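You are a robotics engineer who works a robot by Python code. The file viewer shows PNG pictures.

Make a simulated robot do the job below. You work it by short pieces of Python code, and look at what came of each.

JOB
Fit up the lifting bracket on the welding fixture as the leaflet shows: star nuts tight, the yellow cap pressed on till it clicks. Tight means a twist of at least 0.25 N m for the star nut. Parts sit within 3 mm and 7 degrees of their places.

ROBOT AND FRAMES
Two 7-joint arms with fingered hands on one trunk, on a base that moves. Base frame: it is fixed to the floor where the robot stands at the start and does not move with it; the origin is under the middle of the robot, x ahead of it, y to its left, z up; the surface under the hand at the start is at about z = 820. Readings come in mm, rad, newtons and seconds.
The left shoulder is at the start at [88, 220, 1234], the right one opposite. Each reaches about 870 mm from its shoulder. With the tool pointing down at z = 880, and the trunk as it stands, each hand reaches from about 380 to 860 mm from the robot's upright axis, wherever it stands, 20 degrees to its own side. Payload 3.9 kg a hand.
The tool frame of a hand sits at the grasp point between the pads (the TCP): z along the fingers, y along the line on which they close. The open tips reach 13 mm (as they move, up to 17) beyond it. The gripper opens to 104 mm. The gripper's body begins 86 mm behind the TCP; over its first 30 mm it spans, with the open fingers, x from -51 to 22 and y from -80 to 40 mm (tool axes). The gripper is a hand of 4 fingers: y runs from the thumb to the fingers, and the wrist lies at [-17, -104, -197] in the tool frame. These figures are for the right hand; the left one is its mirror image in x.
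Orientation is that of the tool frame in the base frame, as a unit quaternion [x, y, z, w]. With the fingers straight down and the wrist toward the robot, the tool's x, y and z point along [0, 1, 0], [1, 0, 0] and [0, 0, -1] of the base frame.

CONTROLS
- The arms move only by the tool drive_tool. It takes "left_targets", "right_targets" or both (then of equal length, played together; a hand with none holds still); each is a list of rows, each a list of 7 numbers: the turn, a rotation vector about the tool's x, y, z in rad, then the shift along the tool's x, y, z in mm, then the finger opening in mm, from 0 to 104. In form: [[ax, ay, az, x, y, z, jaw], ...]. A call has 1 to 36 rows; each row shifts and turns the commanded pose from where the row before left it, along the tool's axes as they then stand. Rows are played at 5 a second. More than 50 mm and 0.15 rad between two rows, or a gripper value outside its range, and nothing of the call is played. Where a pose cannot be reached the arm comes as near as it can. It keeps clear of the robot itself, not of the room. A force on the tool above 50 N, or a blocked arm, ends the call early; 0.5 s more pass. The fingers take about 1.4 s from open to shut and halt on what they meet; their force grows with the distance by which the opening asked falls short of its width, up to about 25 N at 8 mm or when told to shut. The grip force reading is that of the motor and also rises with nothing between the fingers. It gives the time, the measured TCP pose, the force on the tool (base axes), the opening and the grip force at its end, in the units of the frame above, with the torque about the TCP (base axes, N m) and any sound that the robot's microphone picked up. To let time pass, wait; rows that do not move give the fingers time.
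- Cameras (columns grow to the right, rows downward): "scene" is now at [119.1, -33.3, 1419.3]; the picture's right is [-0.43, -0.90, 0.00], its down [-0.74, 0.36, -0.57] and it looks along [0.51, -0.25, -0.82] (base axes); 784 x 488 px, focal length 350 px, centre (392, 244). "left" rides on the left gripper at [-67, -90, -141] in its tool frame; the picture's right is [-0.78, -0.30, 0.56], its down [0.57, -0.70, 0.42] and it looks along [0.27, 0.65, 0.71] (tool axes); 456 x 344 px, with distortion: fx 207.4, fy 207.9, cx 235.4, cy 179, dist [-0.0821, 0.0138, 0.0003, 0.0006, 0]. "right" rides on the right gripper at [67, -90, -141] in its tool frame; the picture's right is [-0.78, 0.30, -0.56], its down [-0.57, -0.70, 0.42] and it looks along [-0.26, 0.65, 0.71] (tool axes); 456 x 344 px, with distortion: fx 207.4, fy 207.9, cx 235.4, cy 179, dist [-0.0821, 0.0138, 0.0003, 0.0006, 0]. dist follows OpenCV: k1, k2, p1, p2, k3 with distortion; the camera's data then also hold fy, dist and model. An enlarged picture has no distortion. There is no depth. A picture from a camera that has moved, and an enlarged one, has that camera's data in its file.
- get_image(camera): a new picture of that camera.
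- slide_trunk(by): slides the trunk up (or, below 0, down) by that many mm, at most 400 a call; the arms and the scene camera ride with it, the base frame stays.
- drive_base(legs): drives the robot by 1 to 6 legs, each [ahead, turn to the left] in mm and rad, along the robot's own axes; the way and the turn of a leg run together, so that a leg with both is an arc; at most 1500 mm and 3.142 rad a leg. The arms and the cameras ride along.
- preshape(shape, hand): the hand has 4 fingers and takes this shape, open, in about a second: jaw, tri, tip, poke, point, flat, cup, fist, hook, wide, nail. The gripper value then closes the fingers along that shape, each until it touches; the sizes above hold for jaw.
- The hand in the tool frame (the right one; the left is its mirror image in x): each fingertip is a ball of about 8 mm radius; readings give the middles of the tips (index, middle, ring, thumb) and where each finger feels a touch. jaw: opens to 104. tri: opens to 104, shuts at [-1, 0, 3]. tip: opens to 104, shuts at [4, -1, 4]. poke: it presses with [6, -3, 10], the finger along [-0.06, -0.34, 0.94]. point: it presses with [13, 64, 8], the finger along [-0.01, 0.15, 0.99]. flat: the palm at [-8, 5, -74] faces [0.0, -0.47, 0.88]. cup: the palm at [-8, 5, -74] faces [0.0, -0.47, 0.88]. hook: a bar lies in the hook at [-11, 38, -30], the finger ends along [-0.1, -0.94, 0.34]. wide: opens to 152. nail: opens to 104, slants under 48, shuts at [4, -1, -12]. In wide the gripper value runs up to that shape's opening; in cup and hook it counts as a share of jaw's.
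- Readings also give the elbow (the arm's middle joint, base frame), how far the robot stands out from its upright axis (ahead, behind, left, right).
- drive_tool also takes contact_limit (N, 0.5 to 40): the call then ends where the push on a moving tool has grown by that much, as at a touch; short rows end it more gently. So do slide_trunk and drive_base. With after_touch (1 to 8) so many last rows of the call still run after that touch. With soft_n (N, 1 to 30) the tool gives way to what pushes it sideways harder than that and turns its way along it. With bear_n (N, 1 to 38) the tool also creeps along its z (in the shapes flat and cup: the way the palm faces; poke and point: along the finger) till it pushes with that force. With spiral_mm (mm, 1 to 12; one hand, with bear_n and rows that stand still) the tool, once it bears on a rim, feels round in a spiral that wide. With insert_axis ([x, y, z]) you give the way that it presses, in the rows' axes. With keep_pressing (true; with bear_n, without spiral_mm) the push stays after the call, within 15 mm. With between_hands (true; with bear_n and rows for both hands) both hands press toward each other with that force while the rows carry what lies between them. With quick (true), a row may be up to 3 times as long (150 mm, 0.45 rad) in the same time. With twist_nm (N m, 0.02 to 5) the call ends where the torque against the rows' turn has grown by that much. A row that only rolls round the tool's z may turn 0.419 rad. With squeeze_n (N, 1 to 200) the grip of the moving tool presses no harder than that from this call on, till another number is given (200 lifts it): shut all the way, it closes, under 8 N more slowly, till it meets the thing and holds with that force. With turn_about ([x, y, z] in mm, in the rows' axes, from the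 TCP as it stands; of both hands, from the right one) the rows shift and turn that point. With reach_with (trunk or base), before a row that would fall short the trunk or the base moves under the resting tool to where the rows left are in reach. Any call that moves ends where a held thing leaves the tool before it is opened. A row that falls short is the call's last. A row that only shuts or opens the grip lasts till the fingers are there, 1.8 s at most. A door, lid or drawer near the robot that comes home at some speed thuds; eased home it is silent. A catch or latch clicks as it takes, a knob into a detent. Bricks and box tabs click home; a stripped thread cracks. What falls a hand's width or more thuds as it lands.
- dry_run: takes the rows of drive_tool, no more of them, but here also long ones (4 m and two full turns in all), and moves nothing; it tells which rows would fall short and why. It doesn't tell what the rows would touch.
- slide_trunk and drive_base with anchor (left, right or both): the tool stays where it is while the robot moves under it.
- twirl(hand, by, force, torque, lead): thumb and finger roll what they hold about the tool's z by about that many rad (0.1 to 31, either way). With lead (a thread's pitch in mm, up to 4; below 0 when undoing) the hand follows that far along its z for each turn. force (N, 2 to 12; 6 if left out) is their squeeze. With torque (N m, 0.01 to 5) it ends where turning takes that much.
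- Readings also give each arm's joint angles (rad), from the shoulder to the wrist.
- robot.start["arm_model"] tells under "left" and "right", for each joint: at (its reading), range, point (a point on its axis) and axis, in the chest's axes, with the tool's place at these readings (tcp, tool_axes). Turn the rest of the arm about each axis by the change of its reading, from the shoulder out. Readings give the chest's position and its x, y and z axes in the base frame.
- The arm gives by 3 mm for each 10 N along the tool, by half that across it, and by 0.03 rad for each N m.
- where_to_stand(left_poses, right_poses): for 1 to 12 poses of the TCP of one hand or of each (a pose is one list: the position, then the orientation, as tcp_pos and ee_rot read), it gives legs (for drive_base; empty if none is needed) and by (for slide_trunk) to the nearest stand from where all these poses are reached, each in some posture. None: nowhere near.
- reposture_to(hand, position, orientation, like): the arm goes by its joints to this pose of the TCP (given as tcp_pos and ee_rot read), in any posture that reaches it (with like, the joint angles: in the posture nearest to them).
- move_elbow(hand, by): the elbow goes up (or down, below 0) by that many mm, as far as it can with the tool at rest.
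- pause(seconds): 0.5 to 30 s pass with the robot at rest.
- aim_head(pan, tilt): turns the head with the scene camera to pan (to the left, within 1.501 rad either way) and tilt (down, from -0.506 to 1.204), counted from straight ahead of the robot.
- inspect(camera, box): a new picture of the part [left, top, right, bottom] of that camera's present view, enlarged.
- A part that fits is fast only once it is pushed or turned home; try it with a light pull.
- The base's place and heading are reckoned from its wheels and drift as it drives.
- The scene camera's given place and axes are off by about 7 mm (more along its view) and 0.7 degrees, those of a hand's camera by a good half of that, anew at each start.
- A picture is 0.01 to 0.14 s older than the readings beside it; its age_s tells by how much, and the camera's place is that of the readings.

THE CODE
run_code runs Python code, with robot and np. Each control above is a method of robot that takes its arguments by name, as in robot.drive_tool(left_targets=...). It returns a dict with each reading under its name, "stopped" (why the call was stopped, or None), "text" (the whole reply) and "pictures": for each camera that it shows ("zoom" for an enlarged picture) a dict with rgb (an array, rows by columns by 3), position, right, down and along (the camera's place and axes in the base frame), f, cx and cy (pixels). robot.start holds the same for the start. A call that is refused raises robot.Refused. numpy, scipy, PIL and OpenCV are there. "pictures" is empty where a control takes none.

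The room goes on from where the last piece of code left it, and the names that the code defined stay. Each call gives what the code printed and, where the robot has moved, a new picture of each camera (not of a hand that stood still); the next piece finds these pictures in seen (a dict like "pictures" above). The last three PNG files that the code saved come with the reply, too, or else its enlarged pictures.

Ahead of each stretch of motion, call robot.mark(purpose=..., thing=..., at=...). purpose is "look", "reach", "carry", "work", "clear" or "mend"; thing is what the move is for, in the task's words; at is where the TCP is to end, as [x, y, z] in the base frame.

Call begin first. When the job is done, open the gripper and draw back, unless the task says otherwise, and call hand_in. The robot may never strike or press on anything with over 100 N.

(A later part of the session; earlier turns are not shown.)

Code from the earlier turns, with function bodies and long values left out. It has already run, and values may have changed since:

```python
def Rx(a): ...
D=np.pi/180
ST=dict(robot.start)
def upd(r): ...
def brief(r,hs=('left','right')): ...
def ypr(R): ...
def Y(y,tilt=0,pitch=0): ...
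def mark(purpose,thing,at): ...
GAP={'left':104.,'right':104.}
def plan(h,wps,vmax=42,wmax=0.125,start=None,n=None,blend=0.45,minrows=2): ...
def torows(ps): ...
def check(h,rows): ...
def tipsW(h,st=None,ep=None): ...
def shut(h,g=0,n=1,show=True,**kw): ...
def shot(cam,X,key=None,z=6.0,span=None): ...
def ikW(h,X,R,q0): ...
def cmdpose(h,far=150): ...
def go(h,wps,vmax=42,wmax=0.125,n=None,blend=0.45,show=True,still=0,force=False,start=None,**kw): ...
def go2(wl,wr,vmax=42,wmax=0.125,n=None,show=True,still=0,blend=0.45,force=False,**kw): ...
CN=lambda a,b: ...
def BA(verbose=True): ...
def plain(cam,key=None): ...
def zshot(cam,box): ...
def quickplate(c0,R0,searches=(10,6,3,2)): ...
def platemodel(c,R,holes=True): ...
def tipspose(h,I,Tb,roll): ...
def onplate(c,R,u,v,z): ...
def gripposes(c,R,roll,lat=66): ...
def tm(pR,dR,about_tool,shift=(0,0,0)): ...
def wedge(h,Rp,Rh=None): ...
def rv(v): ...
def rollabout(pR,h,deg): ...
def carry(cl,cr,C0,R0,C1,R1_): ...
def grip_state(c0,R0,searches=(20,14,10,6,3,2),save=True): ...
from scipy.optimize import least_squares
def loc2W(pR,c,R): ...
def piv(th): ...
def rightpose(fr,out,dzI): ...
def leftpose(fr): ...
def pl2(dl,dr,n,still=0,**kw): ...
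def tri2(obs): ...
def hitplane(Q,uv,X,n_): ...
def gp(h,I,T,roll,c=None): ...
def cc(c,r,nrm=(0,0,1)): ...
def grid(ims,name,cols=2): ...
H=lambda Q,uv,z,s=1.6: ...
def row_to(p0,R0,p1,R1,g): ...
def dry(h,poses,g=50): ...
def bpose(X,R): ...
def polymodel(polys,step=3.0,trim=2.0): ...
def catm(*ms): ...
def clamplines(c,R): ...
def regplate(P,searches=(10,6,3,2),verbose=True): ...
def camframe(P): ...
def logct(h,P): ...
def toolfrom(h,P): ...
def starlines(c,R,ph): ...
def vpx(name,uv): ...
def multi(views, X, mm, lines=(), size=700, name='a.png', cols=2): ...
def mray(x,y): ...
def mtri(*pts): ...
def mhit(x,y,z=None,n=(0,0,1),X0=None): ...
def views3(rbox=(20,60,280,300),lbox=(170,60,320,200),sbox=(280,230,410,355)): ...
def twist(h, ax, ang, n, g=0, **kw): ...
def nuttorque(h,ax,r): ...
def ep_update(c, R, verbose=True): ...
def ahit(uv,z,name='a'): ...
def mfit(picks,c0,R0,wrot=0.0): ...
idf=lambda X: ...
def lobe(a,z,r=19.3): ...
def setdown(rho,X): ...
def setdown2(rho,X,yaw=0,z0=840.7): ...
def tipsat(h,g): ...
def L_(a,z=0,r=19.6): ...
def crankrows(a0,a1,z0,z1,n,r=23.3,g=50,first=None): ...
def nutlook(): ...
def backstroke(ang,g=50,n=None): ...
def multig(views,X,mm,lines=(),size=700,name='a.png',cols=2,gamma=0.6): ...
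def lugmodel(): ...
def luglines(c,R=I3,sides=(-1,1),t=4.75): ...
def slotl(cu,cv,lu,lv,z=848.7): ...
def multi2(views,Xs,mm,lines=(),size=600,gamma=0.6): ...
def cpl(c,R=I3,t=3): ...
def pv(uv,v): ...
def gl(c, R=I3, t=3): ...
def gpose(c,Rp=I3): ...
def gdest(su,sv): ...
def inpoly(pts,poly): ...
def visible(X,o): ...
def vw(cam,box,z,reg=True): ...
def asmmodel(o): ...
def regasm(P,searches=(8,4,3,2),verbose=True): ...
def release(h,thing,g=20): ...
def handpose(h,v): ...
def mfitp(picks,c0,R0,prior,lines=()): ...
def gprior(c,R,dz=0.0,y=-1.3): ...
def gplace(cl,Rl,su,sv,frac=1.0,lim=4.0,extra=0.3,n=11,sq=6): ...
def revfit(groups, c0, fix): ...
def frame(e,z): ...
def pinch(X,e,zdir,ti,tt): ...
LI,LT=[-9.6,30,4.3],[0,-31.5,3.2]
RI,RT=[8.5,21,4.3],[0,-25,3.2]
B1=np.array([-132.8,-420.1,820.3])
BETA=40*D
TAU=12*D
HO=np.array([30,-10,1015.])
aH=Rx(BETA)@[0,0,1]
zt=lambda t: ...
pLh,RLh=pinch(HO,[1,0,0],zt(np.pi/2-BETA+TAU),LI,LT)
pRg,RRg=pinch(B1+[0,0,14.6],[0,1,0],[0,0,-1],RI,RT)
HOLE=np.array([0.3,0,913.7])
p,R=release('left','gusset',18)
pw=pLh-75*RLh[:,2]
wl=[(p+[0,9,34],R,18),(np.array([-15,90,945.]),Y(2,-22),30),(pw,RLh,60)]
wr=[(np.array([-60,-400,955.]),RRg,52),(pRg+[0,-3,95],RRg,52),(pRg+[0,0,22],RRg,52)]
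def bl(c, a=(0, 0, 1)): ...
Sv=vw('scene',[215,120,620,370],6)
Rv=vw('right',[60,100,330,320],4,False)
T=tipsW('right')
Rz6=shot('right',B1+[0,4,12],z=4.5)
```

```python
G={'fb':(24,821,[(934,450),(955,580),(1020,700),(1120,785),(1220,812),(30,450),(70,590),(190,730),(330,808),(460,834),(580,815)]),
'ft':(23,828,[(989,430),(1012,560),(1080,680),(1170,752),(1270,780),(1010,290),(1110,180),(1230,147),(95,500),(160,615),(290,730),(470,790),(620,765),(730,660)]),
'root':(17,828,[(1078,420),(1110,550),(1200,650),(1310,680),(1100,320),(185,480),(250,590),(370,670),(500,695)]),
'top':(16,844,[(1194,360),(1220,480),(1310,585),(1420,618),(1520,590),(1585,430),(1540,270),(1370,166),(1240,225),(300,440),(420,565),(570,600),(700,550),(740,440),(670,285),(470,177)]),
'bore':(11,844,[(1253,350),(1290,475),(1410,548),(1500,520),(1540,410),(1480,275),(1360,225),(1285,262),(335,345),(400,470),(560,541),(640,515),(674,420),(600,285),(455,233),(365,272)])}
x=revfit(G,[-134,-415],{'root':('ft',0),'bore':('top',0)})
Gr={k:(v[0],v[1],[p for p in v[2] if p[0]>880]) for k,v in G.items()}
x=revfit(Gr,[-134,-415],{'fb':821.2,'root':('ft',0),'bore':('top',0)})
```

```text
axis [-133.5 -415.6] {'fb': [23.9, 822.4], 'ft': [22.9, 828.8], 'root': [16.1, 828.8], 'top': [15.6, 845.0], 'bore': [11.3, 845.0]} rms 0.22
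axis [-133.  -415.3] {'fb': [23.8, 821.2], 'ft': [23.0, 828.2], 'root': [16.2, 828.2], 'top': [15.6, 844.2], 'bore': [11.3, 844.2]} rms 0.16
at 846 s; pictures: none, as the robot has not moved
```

```python
def bl(c,a=(0,0,1)):
    a=np.array(a,float); c=np.array(c,float)
    return [cc(c+a*0.9,23.9,a),cc(c+a*8,23,a),cc(c+a*24,15.6,a),cc(c+a*24,11.3,a)]
B1=np.array([-133.1,-415.4,820.3]); GZ=18.5
pRg,RRg=pinch(B1+[0,0,GZ],[0,1,0],[0,0,-1],RI,RT); pRg=pRg+[1.1,0.6,-0.7]
mark('reach','bushing',pRg)
r=go('right',[(pRg+[0,0,10],RRg,50),(pRg,RRg,48)],vmax=10,show=False)
r=shut('right',0,n=5,squeeze_n=10)
assert 24<r['right_finger_gap']<36 and r['right_grip_force']>5
pRh,RRh=pinch(HO+aH*(GZ-4),Rx(BETA)@[0,1,0],-aH,RI,RT)
mark('carry','bushing',pRh)
r=go('right',[(pRg+[0,0,25],RRg,0)],vmax=12,show=True)
assert 'right_touch' in r
r=upd(robot.preshape(shape='tip',hand='left')); GAP['left']=104
r=go2([(pLh-62*RLh[:,2],RLh,68)],[(pRg+[10,0,135],RRg,0),(pRh+[-25,-120,0],Rx(-12*D)@RRh,0),(pRh,RRh,0)],vmax=36,still=1)
V=[vw('scene',[215,100,450,350],6),vw('left',[100,60,380,300],4,False),vw('right',[100,100,330,320],4,False)]
multig(V,HO+aH*8,48,lines=bl(HO-aH*4,aH),size=620,cols=3,gamma=0.7)
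```

```text
t 849.3 stopped: None
right W [-128.02 -414.85  842.6 ] yaw/tilt [79.67  0.12 -1.28] F [-0.17  1.01  0.5 ] T [0.03 0.04 0.02] gap 26.2 grip 10.3
   tips [[8.0, 18.4, 3.8], [-11.1, -3.2, -54.4], [-30.5, -5.8, -63.0], [-1.0, -24.5, 3.3]] q [1.185, 1.77, -1.749, 2.208, 2.283, -0.597, -1.388]
   >> left_mean force: [0.11, -0.15, -0.15]
   >> right_mean force: [-0.21, 0.03, 0.22]
   >> right_touch: [[7.1, 13.4, 4.0], -, -, [-1.2, -17.4, 2.5]]
   >> right joints allow a turn about the tool's z of: [0.349, -2.967]
   >> stops so far: 1, the hardest at 76 N
t 850.6 stopped: None
right W [-128.07 -414.44  866.5 ] yaw/tilt [79.67  0.04 -1.42] F [-0.04 -0.45 -1.8 ] T [0.03 0.01 0.04] gap 27.0 grip 10.2
   tips [[8.0, 18.4, 3.8], [-11.2, -1.6, -57.0], [-30.4, -3.3, -63.6], [0.1, -24.4, 3.9]] q [1.211, 1.827, -1.717, 2.251, 2.281, -0.644, -1.349]
   >> right_touch: [[6.7, 12.2, 3.9], -, -, [-0.2, -18.3, 3.4]]
   >> right joints allow a turn about the tool's z of: [0.349, -2.967]
   >> stops so far: 1, the hardest at 76 N
t 860.8 stopped: None
left W [  30.69   50.58 1041.6 ] yaw/tilt [ 18.21 -60.91  15.36] F [-0.74  0.25 -1.2 ] T [-0.   -0.02  0.01] gap 70.7 grip 0.1
   tips [[-10.2, 40.1, 3.4], [11.1, -3.4, -45.7], [30.4, -6.9, -53.7], [0.0, -43.1, 2.7]] q [1.763, 1.895, -2.159, 2.405, 1.772, 0.007, 1.086]
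right W [  36.57  -22.24 1029.8 ] yaw/tilt [ 81.94   6.86 -40.79] F [-0.65 -0.25 -2.4 ] T [-0.03 -0.03 -0.02] gap 27.0 grip 9.9
   tips [[8.0, 18.4, 3.8], [-11.2, -1.6, -57.0], [-30.4, -3.3, -63.6], [0.2, -24.5, 2.8]] q [1.133, 0.88, -1.131, 1.84, 2.423, -0.412, -0.958]
   >> right_touch: [[8.2, 13.5, 3.9], -, -, [0.6, -18.6, 3.6]]
   >> left joints allow a turn about the tool's z of: [0.0, 0.0]
   >> right joints allow a turn about the tool's z of: [0.873, -2.793]
   >> stops so far: 1, the hardest at 76 N
n 416 inl 0.93 c [  2.09   0.36 846.83] ypr [ 0.1  -0.09  0.21]
at 861 s; pictures: scene, right, left, a.png
```

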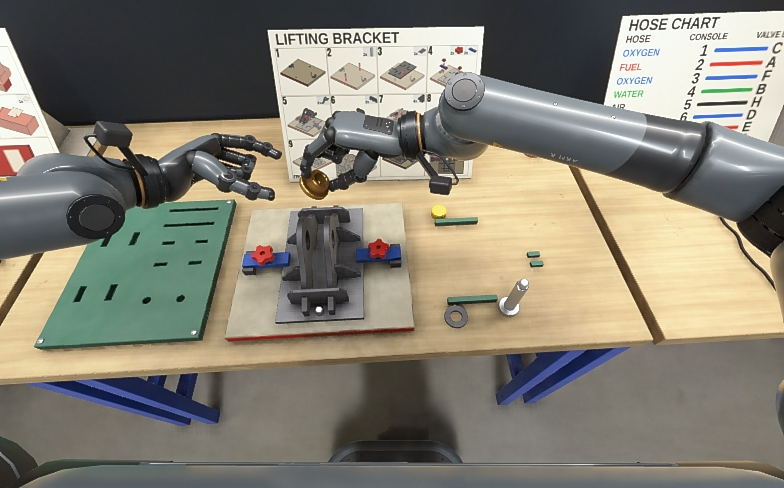

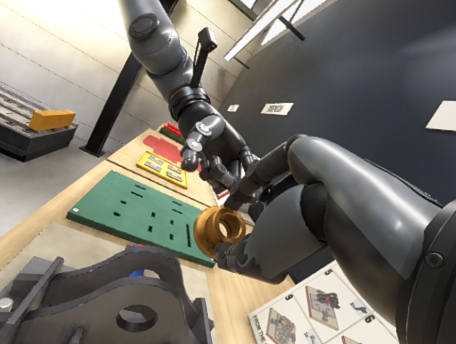

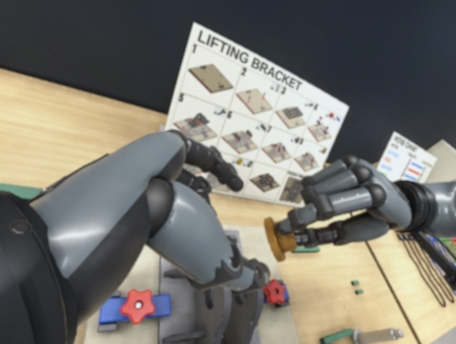

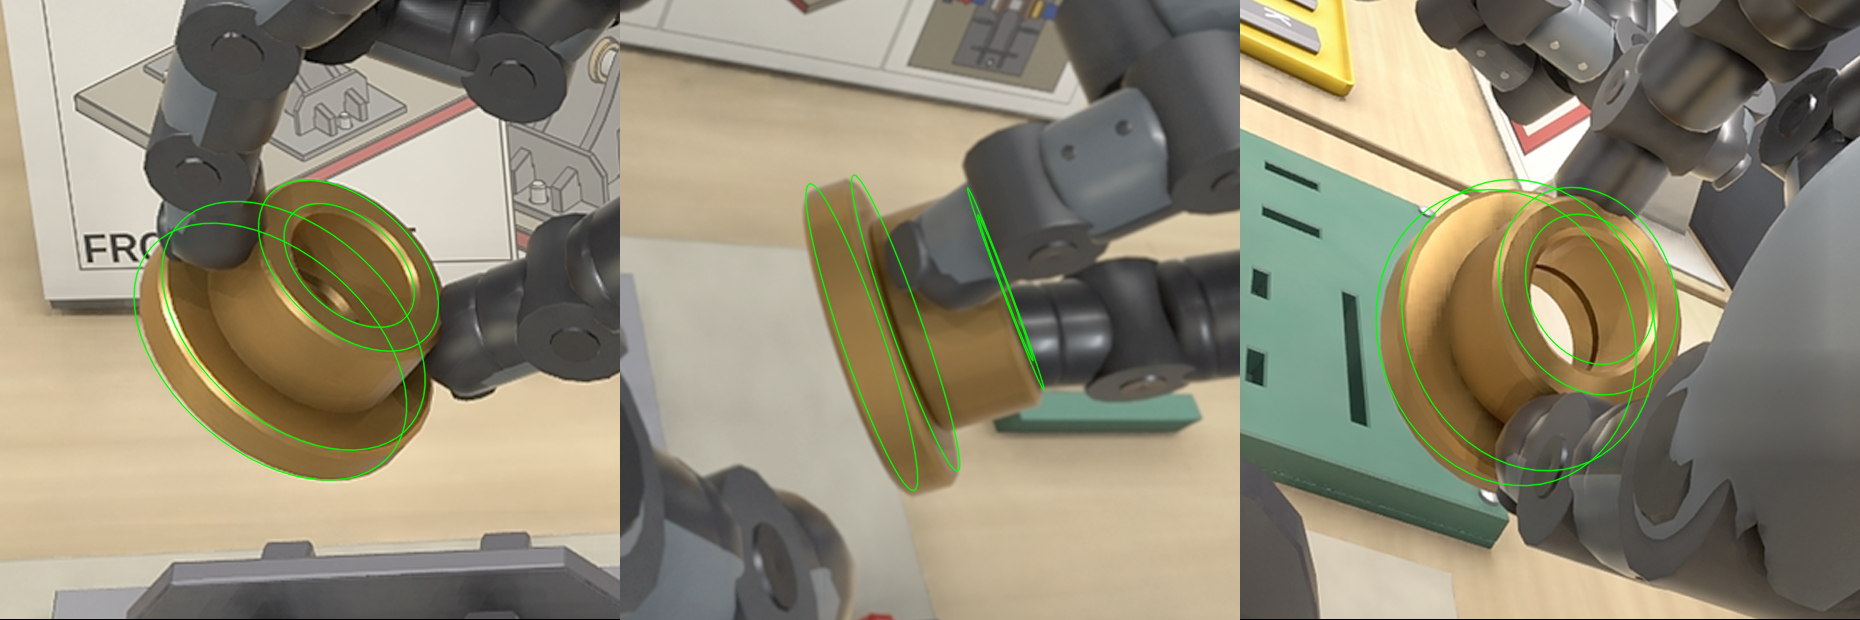

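```python
pLr,RLr=pinch(HOLE+[0,-31,0],[-1,0,0],zt(-TAU),LI,LT)
pLh,RLh=pinch(HO-aH*0.7,[1,0,0],zt(np.pi/2-BETA+TAU),LI,LT)
st=cmdpose('left')
rows=torows(plan('left',[(pLh,RLh,68)],20,0.125,start=st)); print(check('left',rows))
wp=[(pLh,RLh,0),(pLh+[-5,20,-5],Y(-20,-35),0),(np.array([10,-20,1005.]),Y(-100,-20),0),(pLr+[0,-40,70],RLr,0),(pLr+[0,-24,0],RLr,0),(pLr,RLr,0)]
rows=torows(plan('left',wp,30,0.125,start=st)); print(len(rows),check('left',rows))
q=np.array(ST['left_joint angles'])
for p_,R_,g in plan('left',wp,30,0.125,start=st)[::3]:
    q,ok=ikW('left',p_,R_,q); print(np.round(p_),np.round(ypr(R_)),ok,np.round(q,2))
```

```text
(True, 'every row is in reach\nleft fingertips at the last pose, as now bent (base frame): [[546.0, -262.0, 1014.0], [519.0, -198.0, 1024.0], [519.0, -181.0, 1012.0], [467.0, -233.0, 1016.0]]')
37 (False, 'left hand would fall short: row 17, 18, 19 (row 17: the arm would meet the other arm; short by 19.0 mm and 0.052 rad; the last pose is in reach with the trunk moved by -100.0 mm; with reach_with the robot looks for a place from which the rows are in reach)\nleft fingertips at the last pose, as now bent (base frame): [[433.0, -244.0, 914.0], [469.0, -283.0, 959.0], [467.0, -303.0, 963.0], [512.0, -271.0, 914.0]]')
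[  29.   49. 1041.] [ 18. -61.  15.] True [ 1.88  1.89 -2.27  2.4   1.86  0.    1.01]
[  30.   25. 1028.] [ 18. -61.  15.] True [ 2.15  1.72 -2.54  2.37  2.25  0.13  0.71]
[  29.    0. 1012.] [ 11. -58.  11.] True [ 2.14  1.55 -2.54  2.35  2.29  0.22  0.68]
[  27.    9. 1009.] [-10. -44.   2.] True [ 2.15  1.57 -2.48  2.31  2.11 -0.01  0.58]
[  23.   12. 1007.] [-29. -34.  -1.] True [ 1.77  1.63 -1.97  2.22  2.2  -0.34  0.2 ]
[  20.    3. 1006.] [-50. -30.  -3.] True [ 1.6   1.51 -1.71  2.03  2.49 -0.63 -0.32]
[  16.   -6. 1006.] [-70. -26.  -3.] True [ 1.55  1.37 -1.6   1.87  2.55 -0.9  -0.61]
[  12.  -15. 1005.] [-90. -22.  -1.] True [ 1.55  1.22 -1.55  1.74  2.52 -1.13 -0.84]
[   9.  -28. 1002.] [-111.  -19.   -1.] True [ 1.55  1.06 -1.5   1.64  2.49 -1.33 -1.06]
[  6. -45. 997.] [-132.  -16.   -1.] True [ 1.55  0.91 -1.47  1.54  2.44 -1.51 -1.3 ]
[  3. -62. 991.] [-152.  -14.   -0.] True [ 1.56  0.77 -1.45  1.49  2.36 -1.66 -1.52]
[  1. -73. 974.] [-170.  -12.    1.] True [ 1.56  0.67 -1.46  1.49  2.26 -1.73 -1.73]
[  0. -46. 916.] [-171.  -12.    1.] True [ 1.47  0.69 -1.52  1.5   2.17 -1.67 -1.81]
at 861 s; pictures: scene
```

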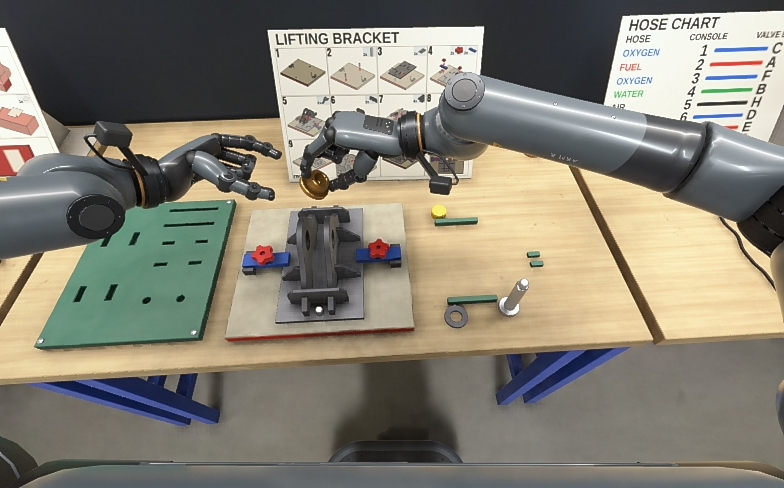

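```python
pt,Rt=handpose('left',V[1]); cen=pt+Rt@((np.array(LI)+LT)/2)
dlt=cen+aH*0.7-(HO+[-0.3,0.2,-0.3]); print(cen,dlt,ypr(Rt))
p,R=cmdpose('right')[:2]
mark('carry','bushing',p+dlt)
r=go('right',[(p+dlt,R,0)],vmax=14,still=1)
HO2=cen+aH*0.7
T=tipsW('left')
V=[vw('scene',[215,100,450,350],6),vw('left',[100,60,380,300],4,False),vw('right',[100,100,330,320],4,False)]
multig(V,HO2+aH*4,52,lines=bl(HO2-aH*4,aH)+[cc(T[i],8,aH) for i in (0,3)],size=620,cols=3,gamma=0.7)
```

```text
[  29.46   43.7  1043.89] [-0.24 53.05 29.73] [ 18.28 -60.86  15.58]
t 862.6 stopped: None
right W [  36.85   31.74 1058.4 ] yaw/tilt [ 81.94   6.86 -40.79] F [-0.06 -0.13 -2.3 ] T [-0.02  0.   -0.01] gap 25.2 grip 9.4
   tips [[8.0, 18.4, 3.8], [-11.2, -1.6, -57.0], [-30.4, -3.3, -63.6], [0.7, -23.5, 3.4]] q [1.293, 0.78, -1.222, 1.81, 2.363, -0.307, -0.805]
   >> right_touch: [[7.7, 12.7, 3.6], -, -, [1.2, -17.8, 2.6]]
   >> right joints allow a turn about the tool's z of: [0.698, -2.793]
   >> stops so far: 1, the hardest at 76 N
n 412 inl 0.92 c [  2.05   0.36 846.83] ypr [ 0.1  -0.08  0.17]
at 863 s; pictures: scene, right, a.png
```

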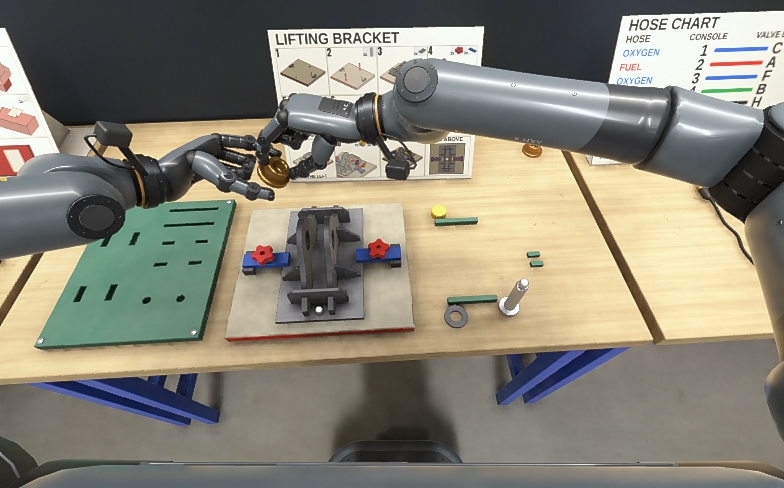

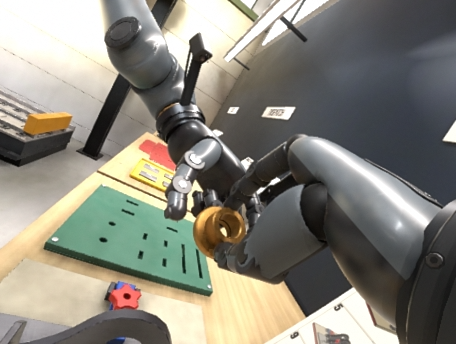

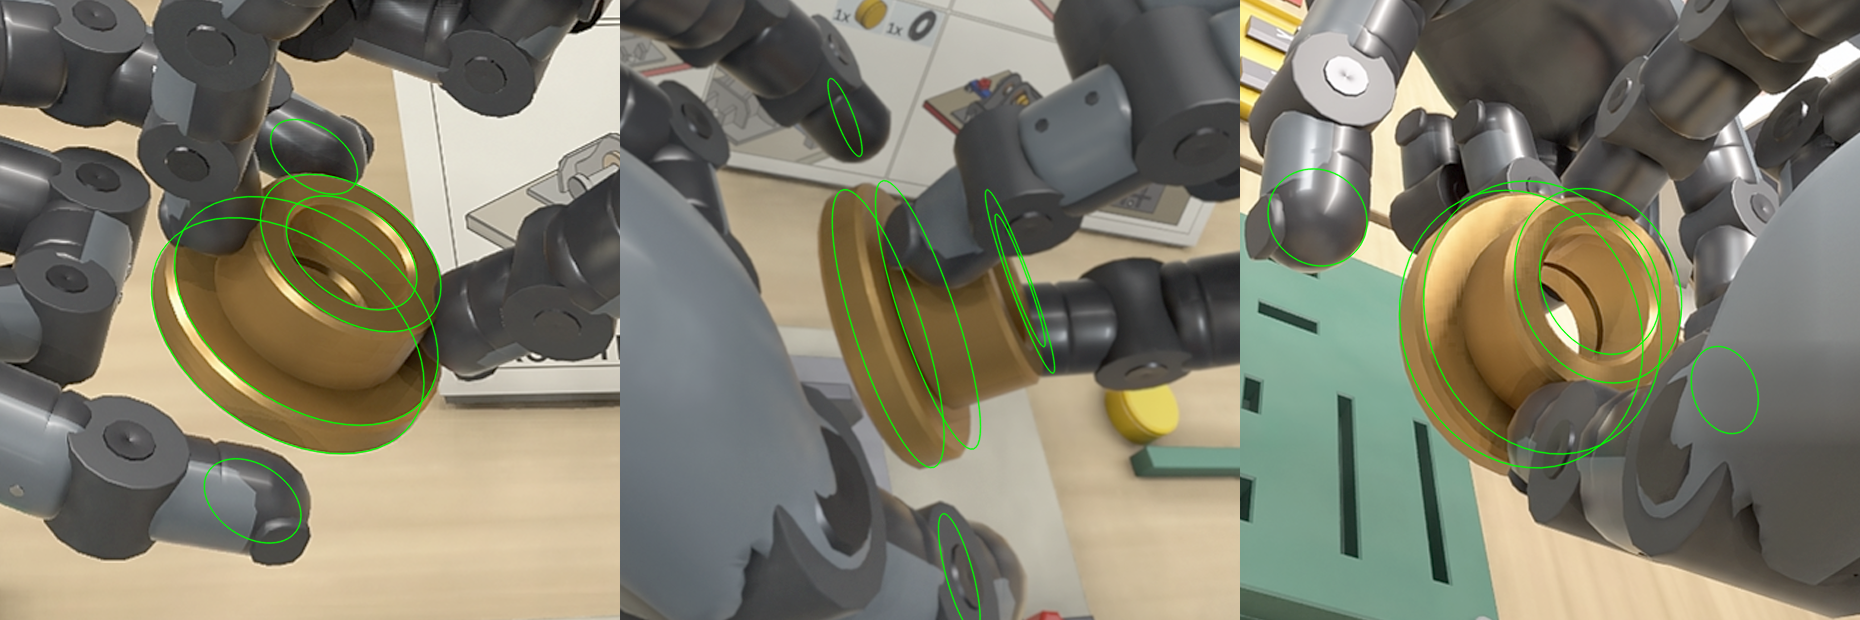

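```python
p,R=cmdpose('right')[:2]; pl,Rl_=cmdpose('left')[:2]
mark('reach','bushing',pl)
r=go2([(pl,Rl_,56)],[(p+aH*2.3,R,0)],n=3,show=False)
r=shut('left',0,n=5,squeeze_n=12)
brief(r,('right',))
V=[vw('scene',[215,100,450,350],6),vw('left',[100,60,380,300],4,False),vw('right',[100,100,330,320],4,False)]
multig(V,HO2+aH*4,45,lines=[],size=620,cols=3,gamma=0.7)
```

```text
t 866.6 stopped: None
left W [  30.83   49.67 1039.9 ] yaw/tilt [ 18.21 -60.91  15.36] F [ 1.33 -1.52 -0.6 ] T [-0.    0.09  0.01] gap 40.4 grip 12.0
   tips [[-8.5, 26.0, 3.8], [11.0, -3.0, -54.0], [29.8, -6.7, -61.4], [1.2, -29.7, 3.3]] q [1.761, 1.894, -2.157, 2.403, 1.772, 0.009, 1.087]
   >> left_mean force: [0.49, -0.6, 0.0]
   >> left_touch: [[-7.4, 22.0, 4.2], -, -, [-0.6, -24.6, 3.2]]
   >> right_mean force: [-0.5, 0.33, -1.64]
   >> right_touch: [[7.5, 12.8, 3.8], -, -, [0.8, -17.5, 3.2]]
   >> left joints allow a turn about the tool's z of: [0.0, 0.0]
   >> stops so far: 1, the hardest at 76 N
t 866.6 stopped: None
right W [  34.97   31.34 1059.9 ] yaw/tilt [ 81.98   6.73 -40.87] F [-1.88  0.99 -2.1 ] T [-0.02 -0.04 -0.02] gap 25.2 grip 10.2
   tips [[8.0, 18.4, 3.8], [-11.2, -1.6, -57.0], [-30.4, -3.3, -63.6], [0.7, -23.5, 3.4]] q [1.293, 0.785, -1.22, 1.815, 2.363, -0.309, -0.801]
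   >> left_mean force: [0.49, -0.6, 0.0]
   >> left_touch: [[-7.4, 22.0, 4.2], -, -, [-0.6, -24.6, 3.2]]
   >> right_mean force: [-0.5, 0.33, -1.64]
   >> right_touch: [[7.5, 12.8, 3.8], -, -, [0.8, -17.5, 3.2]]
   >> left joints allow a turn about the tool's z of: [0.0, 0.0]
   >> stops so far: 1, the hardest at 76 N
n 413 inl 0.93 c [  2.14   0.36 846.84] ypr [ 0.1  -0.09  0.18]
at 867 s; pictures: scene, left, a.png
```

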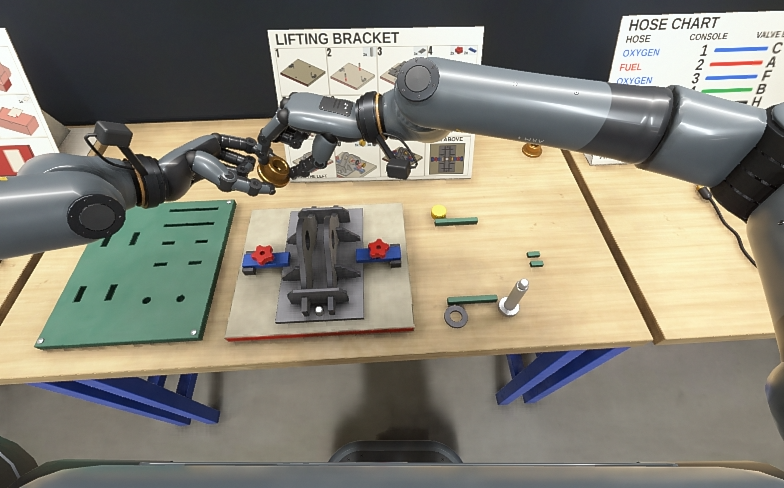

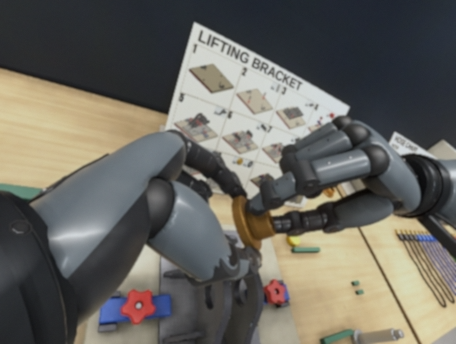

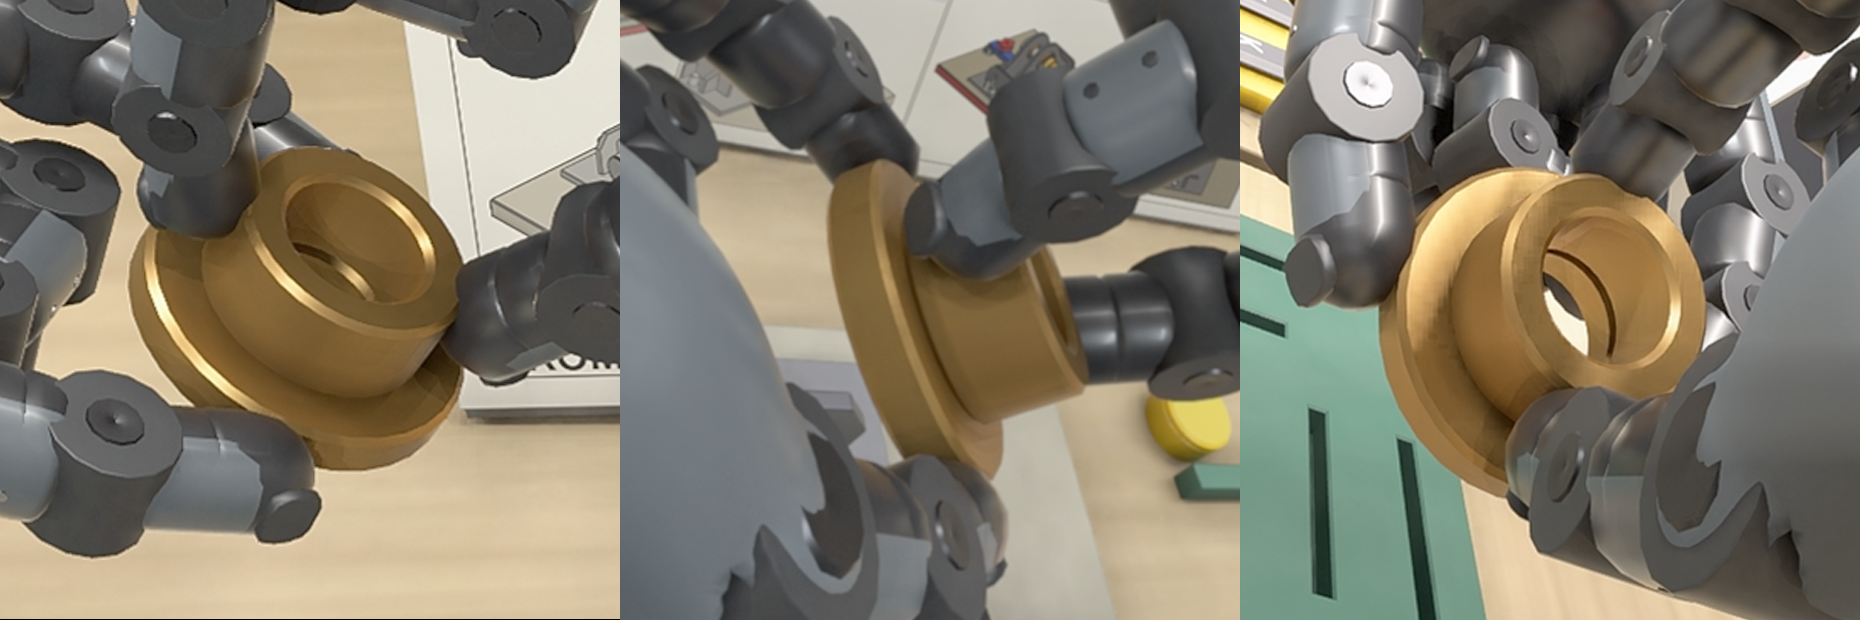

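```python
p,R=cmdpose('right')[:2]
mark('clear','bushing',[60,-270,955])
r=shut('right',48,n=1,show=False); assert not r['stopped']
r=go('right',[(p+aH*38,R,50),(np.array([45,-110,1050.]),Rx(-15*D)@R,50),(np.array([60,-275,955.]),Y(70),50)],vmax=42)
brief(r,('left',))
V=[vw('scene',[215,100,450,350],6),vw('left',[100,60,380,300],4,False)]
multig(V,HO2+aH*4,45,lines=bl(HO2-aH*3.7,aH),size=750,cols=2,gamma=0.7)
```

```text
t 871.3 stopped: None
right W [  60.06 -275.54  952.9 ] yaw/tilt [69.92  0.    0.  ] F [-0.58 -0.44 -0.3 ] T [ 0.04 -0.03  0.  ] gap 49.7 grip 0.1
   tips [[10.2, 31.3, 4.0], [-11.9, -4.2, -45.3], [-29.6, -6.6, -54.3], [-0.1, -32.0, 4.0]] q [1.463, 1.279, -1.59, 1.932, 2.004, -0.661, -0.571]
   >> left_touch: [[-8.7, 21.3, 4.2], -, -, [-0.8, -25.2, 2.9]]
   >> right joints allow a turn about the tool's z of: [0.175, -2.793]
   >> stops so far: 1, the hardest at 76 N
t 871.3 stopped: None
left W [  30.56   49.25 1041.2 ] yaw/tilt [ 18.23 -60.87  15.54] F [ 0.16  0.7  -0.6 ] T [ 0.01  0.01 -0.02] gap 39.9 grip 11.8
   tips [[-8.5, 26.0, 3.8], [11.2, -1.9, -57.4], [29.8, -3.7, -65.3], [-0.2, -31.7, 3.8]] q [1.768, 1.89, -2.169, 2.403, 1.789, 0.012, 1.066]
   >> left_touch: [[-8.7, 21.3, 4.2], -, -, [-0.8, -25.2, 2.9]]
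   >> right joints allow a turn about the tool's z of: [0.175, -2.793]
   >> stops so far: 1, the hardest at 76 N
n 415 inl 0.92 c [  2.01   0.41 846.94] ypr [ 0.1  -0.09  0.17]
at 871 s; pictures: scene, right, a.png
```

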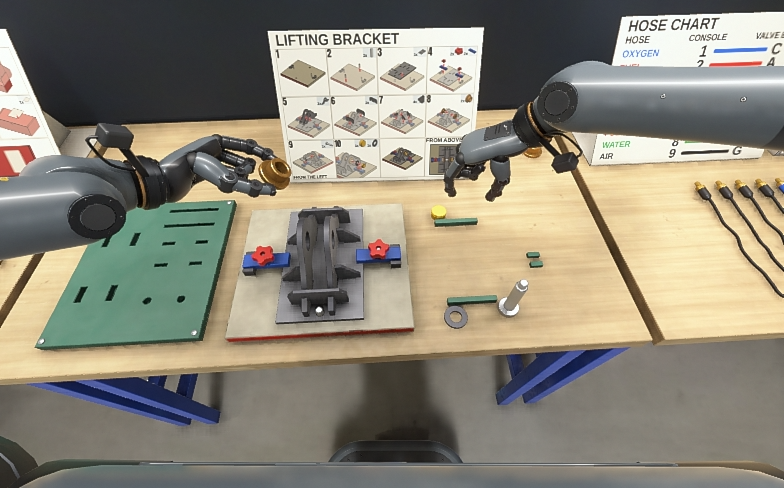

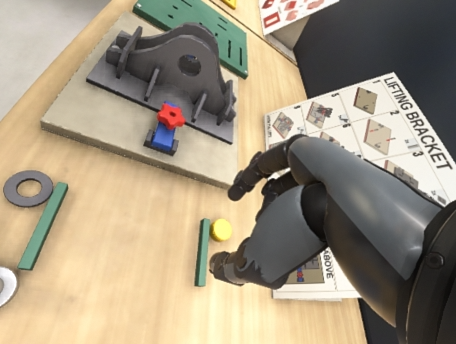

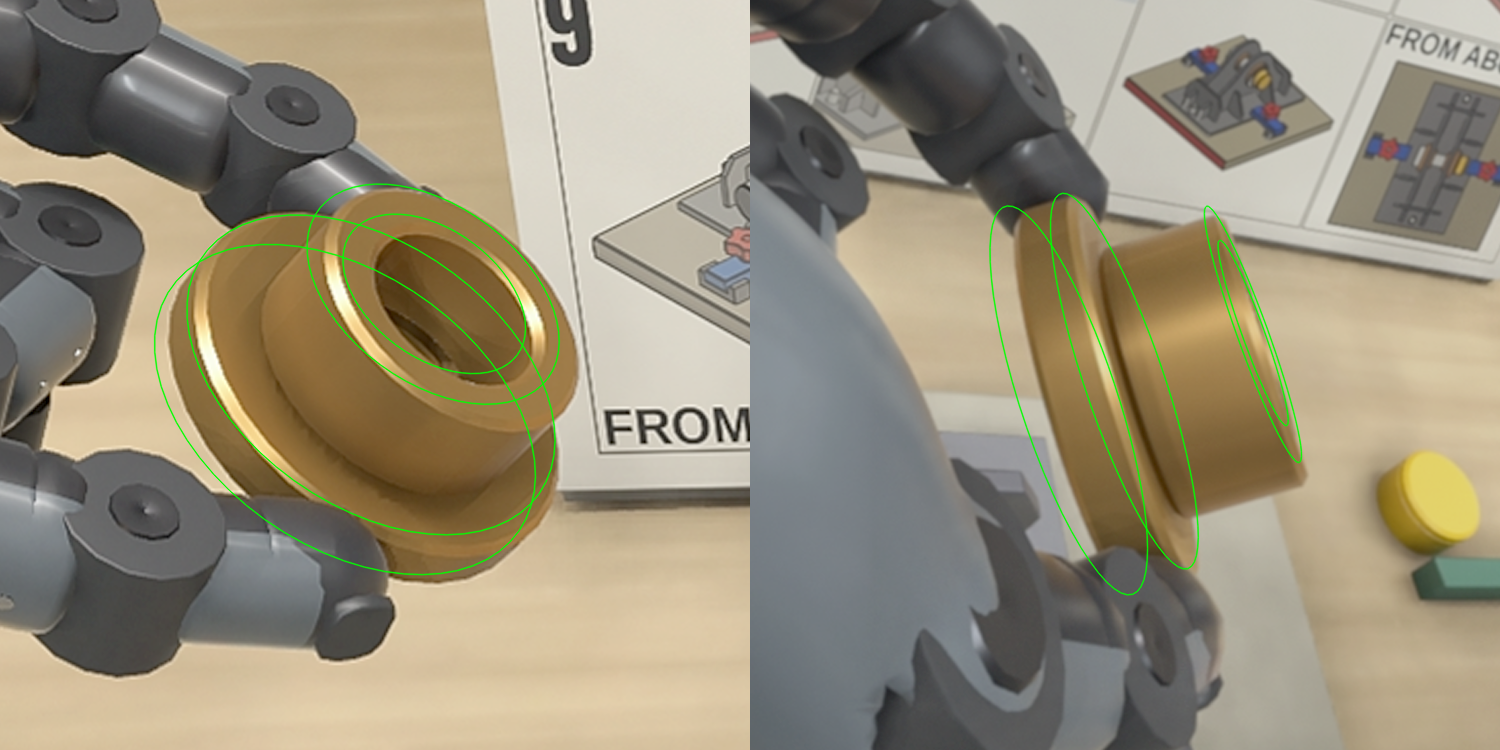

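```python
p,R=cmdpose('left')[:2]
pLr,RLr=pinch(HOLE+[0,-55,0],[-1,0,0],zt(-TAU),LI,LT)
mark('carry','bushing',pLr+[0,18,0])
wp=[(p+[-5,-10,-12],Y(-20,-35),0),(np.array([10,-25,1005.]),Y(-100,-20),0),(pLr+[0,-18,68],RLr,0),(pLr+[0,-6,12],RLr,0),(pLr,RLr,0)]
r=go('left',wp,vmax=30,wmax=0.13,still=1)
V=[vw('scene',[215,130,450,350],6),vw('left',[0,0,456,344],4),vw('right',[40,0,300,210],6)]
multig(V,HOLE+[0,-40,0],48,lines=bl(HOLE+[0,-58,0],[0,1,0])+[cc(HOLE+[0,-27,0],17.8,(0,1,0))],size=620,cols=3,gamma=0.6)
```

```text
t 878.3 stopped: None
left W [ -0.8  -60.25 916.6 ] yaw/tilt [-170.92  -12.      0.87] F [-0.8   0.12 -0.1 ] T [-0.05 -0.01  0.  ] gap 40.4 grip 11.7
   tips [[-8.5, 26.0, 3.8], [11.2, -1.9, -57.4], [29.8, -3.7, -65.3], [-0.2, -31.7, 3.8]] q [1.419, 0.653, -1.445, 1.485, 2.119, -1.705, -1.77]
   >> left_touch: [[-8.7, 20.6, 3.6], -, -, [-0.6, -24.7, 3.5]]
   >> left joints allow a turn about the tool's z of: [1.571, -4.189]
   >> stops so far: 1, the hardest at 76 N
n 366 inl 0.92 c [  1.99   0.42 846.78] ypr [ 0.11 -0.04  0.19]
n 188 inl 0.96 c [  0.49  -0.49 847.29] ypr [ 0.05 -0.39 -0.01]
n 220 inl 0.99 c [  1.73  -0.41 848.04] ypr [-0.11  0.01 -0.02]
at 878 s; pictures: scene, left, a.png
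```

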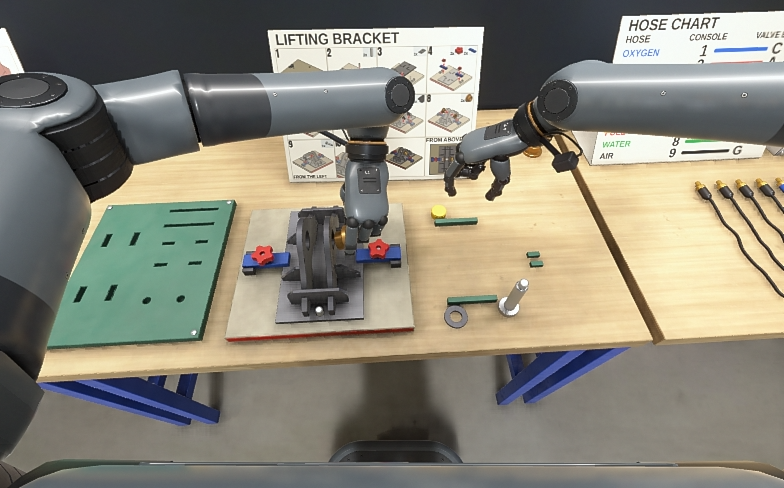

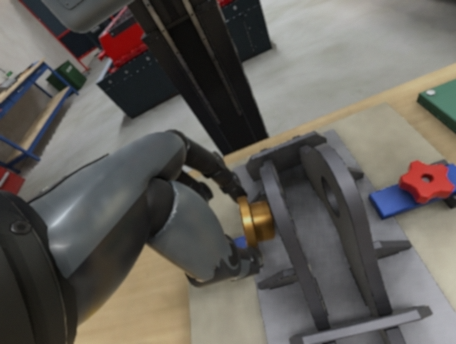

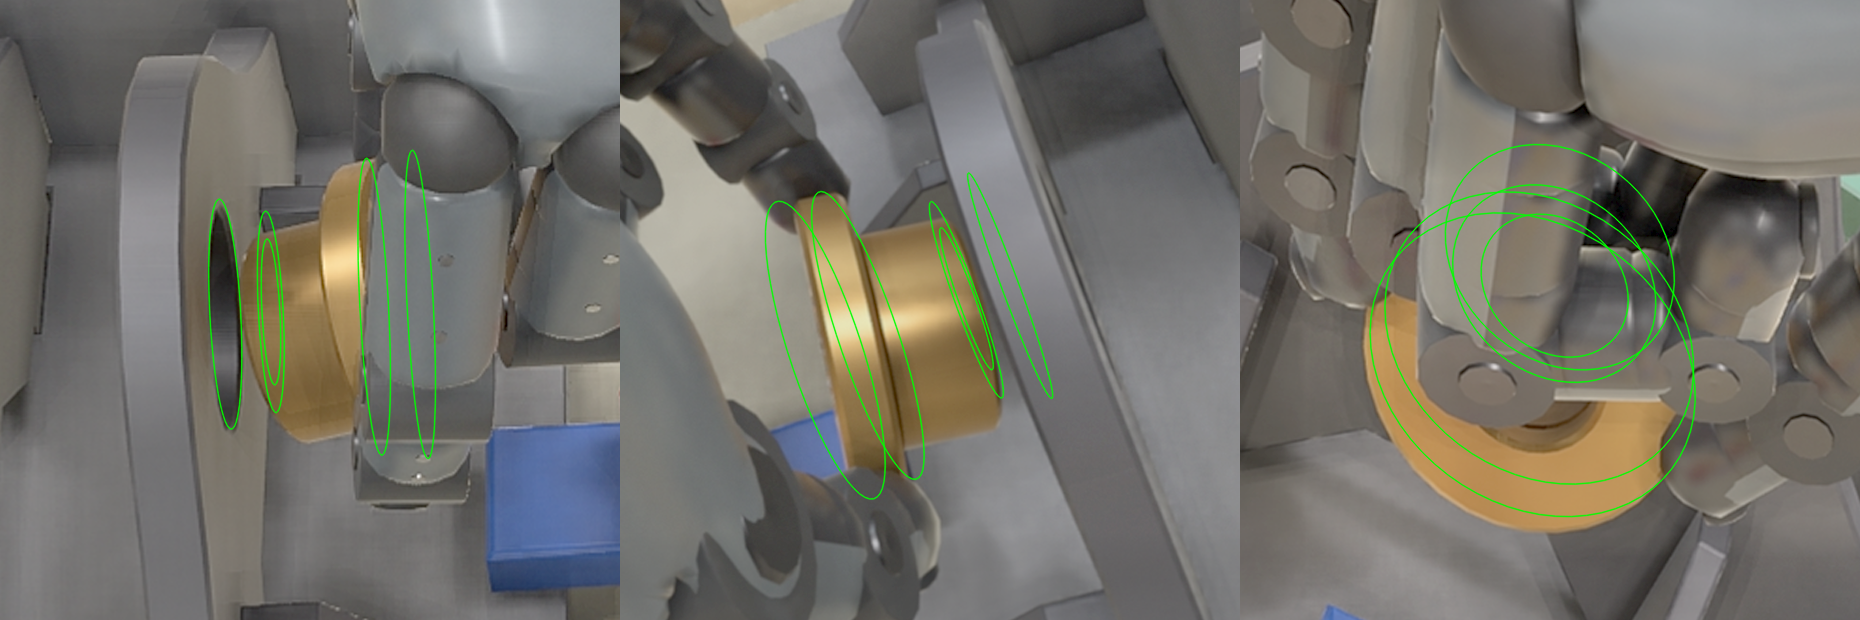

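```python
V=[vw('scene',[215,130,450,350],6),vw('left',[0,0,456,344],4),vw('right',[40,0,300,210],6)]
Lz=shot('left',HOLE+[0,-46,-2],z=4.5); Lz=(Lz,V[1][1],V[1][2])
multig([V[0],Lz,V[2]],HOLE+[0,-46,-2],32,size=620,cols=3,gamma=0.6)
```

```text
n 369 inl 0.92 c [  1.98   0.41 846.79] ypr [ 0.11 -0.03  0.19]
n 187 inl 0.97 c [  0.5   -0.49 847.3 ] ypr [ 0.05 -0.39 -0.01]
n 220 inl 0.99 c [  1.73  -0.41 848.04] ypr [-0.11  0.01 -0.02]
at 878 s; pictures: a.png
```

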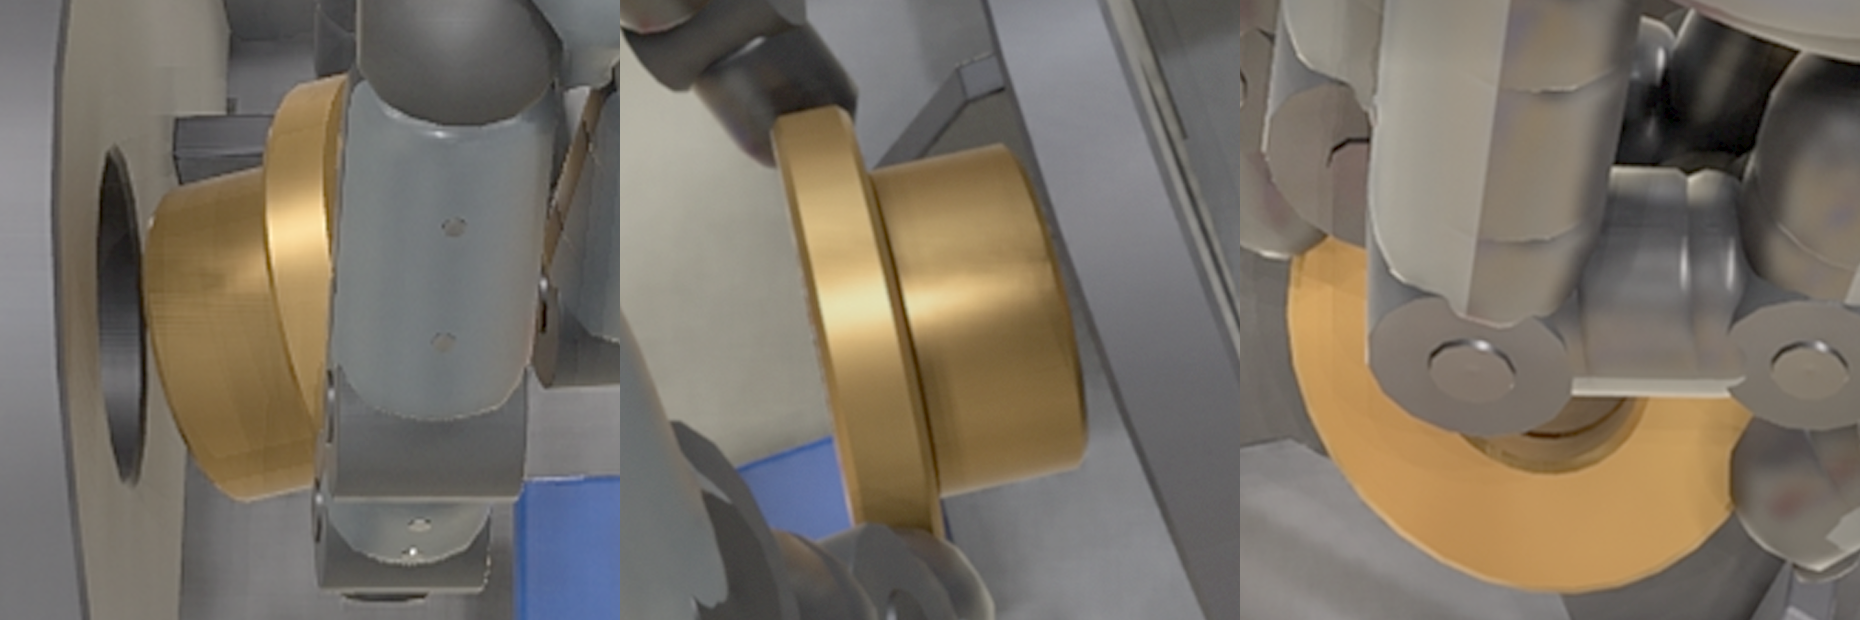

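```python
def revpose(circs,sils,c0,a0,prior=None):
    # circs: [(r,h,[picks])] edge circles; sils: [(r,[picks])] cylinder outlines
    a0=np.array(a0,float); a0/=np.linalg.norm(a0); e1=np.cross(a0,[0.3,0.2,0.93]); e1/=np.linalg.norm(e1); e2=np.cross(a0,e1)
    C=[(r_,h)+mray(*uv) for r_,h,P_ in circs for uv in P_]; S=[(r_,)+mray(*uv) for r_,P_ in sils for uv in P_]
    th=np.linspace(0,2*np.pi,1441)
    def un(x):
        a=a0+x[3]*e1+x[4]*e2; return np.array(c0)+x[:3],a/np.linalg.norm(a)
    def f(x):
        c,a=un(x); b1=np.cross(a,e2); b1/=np.linalg.norm(b1); b2=np.cross(a,b1); out=[]
        U=np.outer(np.cos(th),b1)+np.outer(np.sin(th),b2); Tg=np.cross(a,U)
        for r_,h,o,d in C:
            E=c+h*a+r_*U-o; E=E-np.outer(E@d,d); k=np.argmin((E*E).sum(1)); n=np.cross(Tg[k],d); n/=np.linalg.norm(n)
            out.append(E[k]@n*np.sign(n@U[k]+1e-9) if abs(np.linalg.norm(E[k])-abs(E[k]@n))<0.3 else np.linalg.norm(E[k]))
        for r_,o,d in S:
            n=np.cross(a,d); n/=np.linalg.norm(n); out.append(abs((c-o)@n)-r_)
        return out+(list(prior(c,a)) if prior else [])
    s=least_squares(f,np.zeros(5),diff_step=None,x_scale=[1,1,1,.03,.03]); c,a=un(s.x)
    print('c',np.round(c,1),'a',np.round(a,3),'rms %.2f max %.2f'%(np.std(s.fun),np.abs(s.fun).max())); return c,a
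cb,ab=revpose([(23.6,0.3,[(1287,310),(1310,420),(1375,520),(1470,577),(1570,592),(1660,570),(1720,525)]),(11.3,0,[(1470,445),(1540,473),(1610,455),(1645,410)]),
 (16,23.6,[(146,260),(152,350),(185,440),(222,487),(1030,190),(1065,290),(1086,420)]),(23.6,7.6,[(268,140),(265,240),(285,360),(308,425),(865,165),(900,295),(930,430)])],
 [(16.4,[(190,187),(255,168),(255,500),(308,490),(890,168),(990,145),(950,495),(1060,470)]),(24,[(800,112),(830,105),(310,82),(340,73)])],HOLE+[0,-55,2],[0,1,-0.3])
print('droop',np.degrees(np.arcsin(ab[2])),'yaw',np.degrees(np.arctan2(-ab[0],ab[1])),'tip',cb+24*ab,'mid',cb+4*ab)
T=tipsW('left'); print((T[0]+T[3])/2)
multig([V[0],Lz,V[2]],HOLE+[0,-46,-2],32,lines=bl(cb,ab),size=620,cols=3,gamma=0.6)
```

```text
c [  0.1 -57.6 913.1] a [ 0.01  0.96 -0.28] rms 0.42 max 1.23
droop -15.989421067246225 yaw -0.44585109803276163 tip [  0.33 -34.55 906.49] mid [  0.18 -53.77 912.  ]
[  1.28 -54.82 913.83]
at 878 s; pictures: a.png
```

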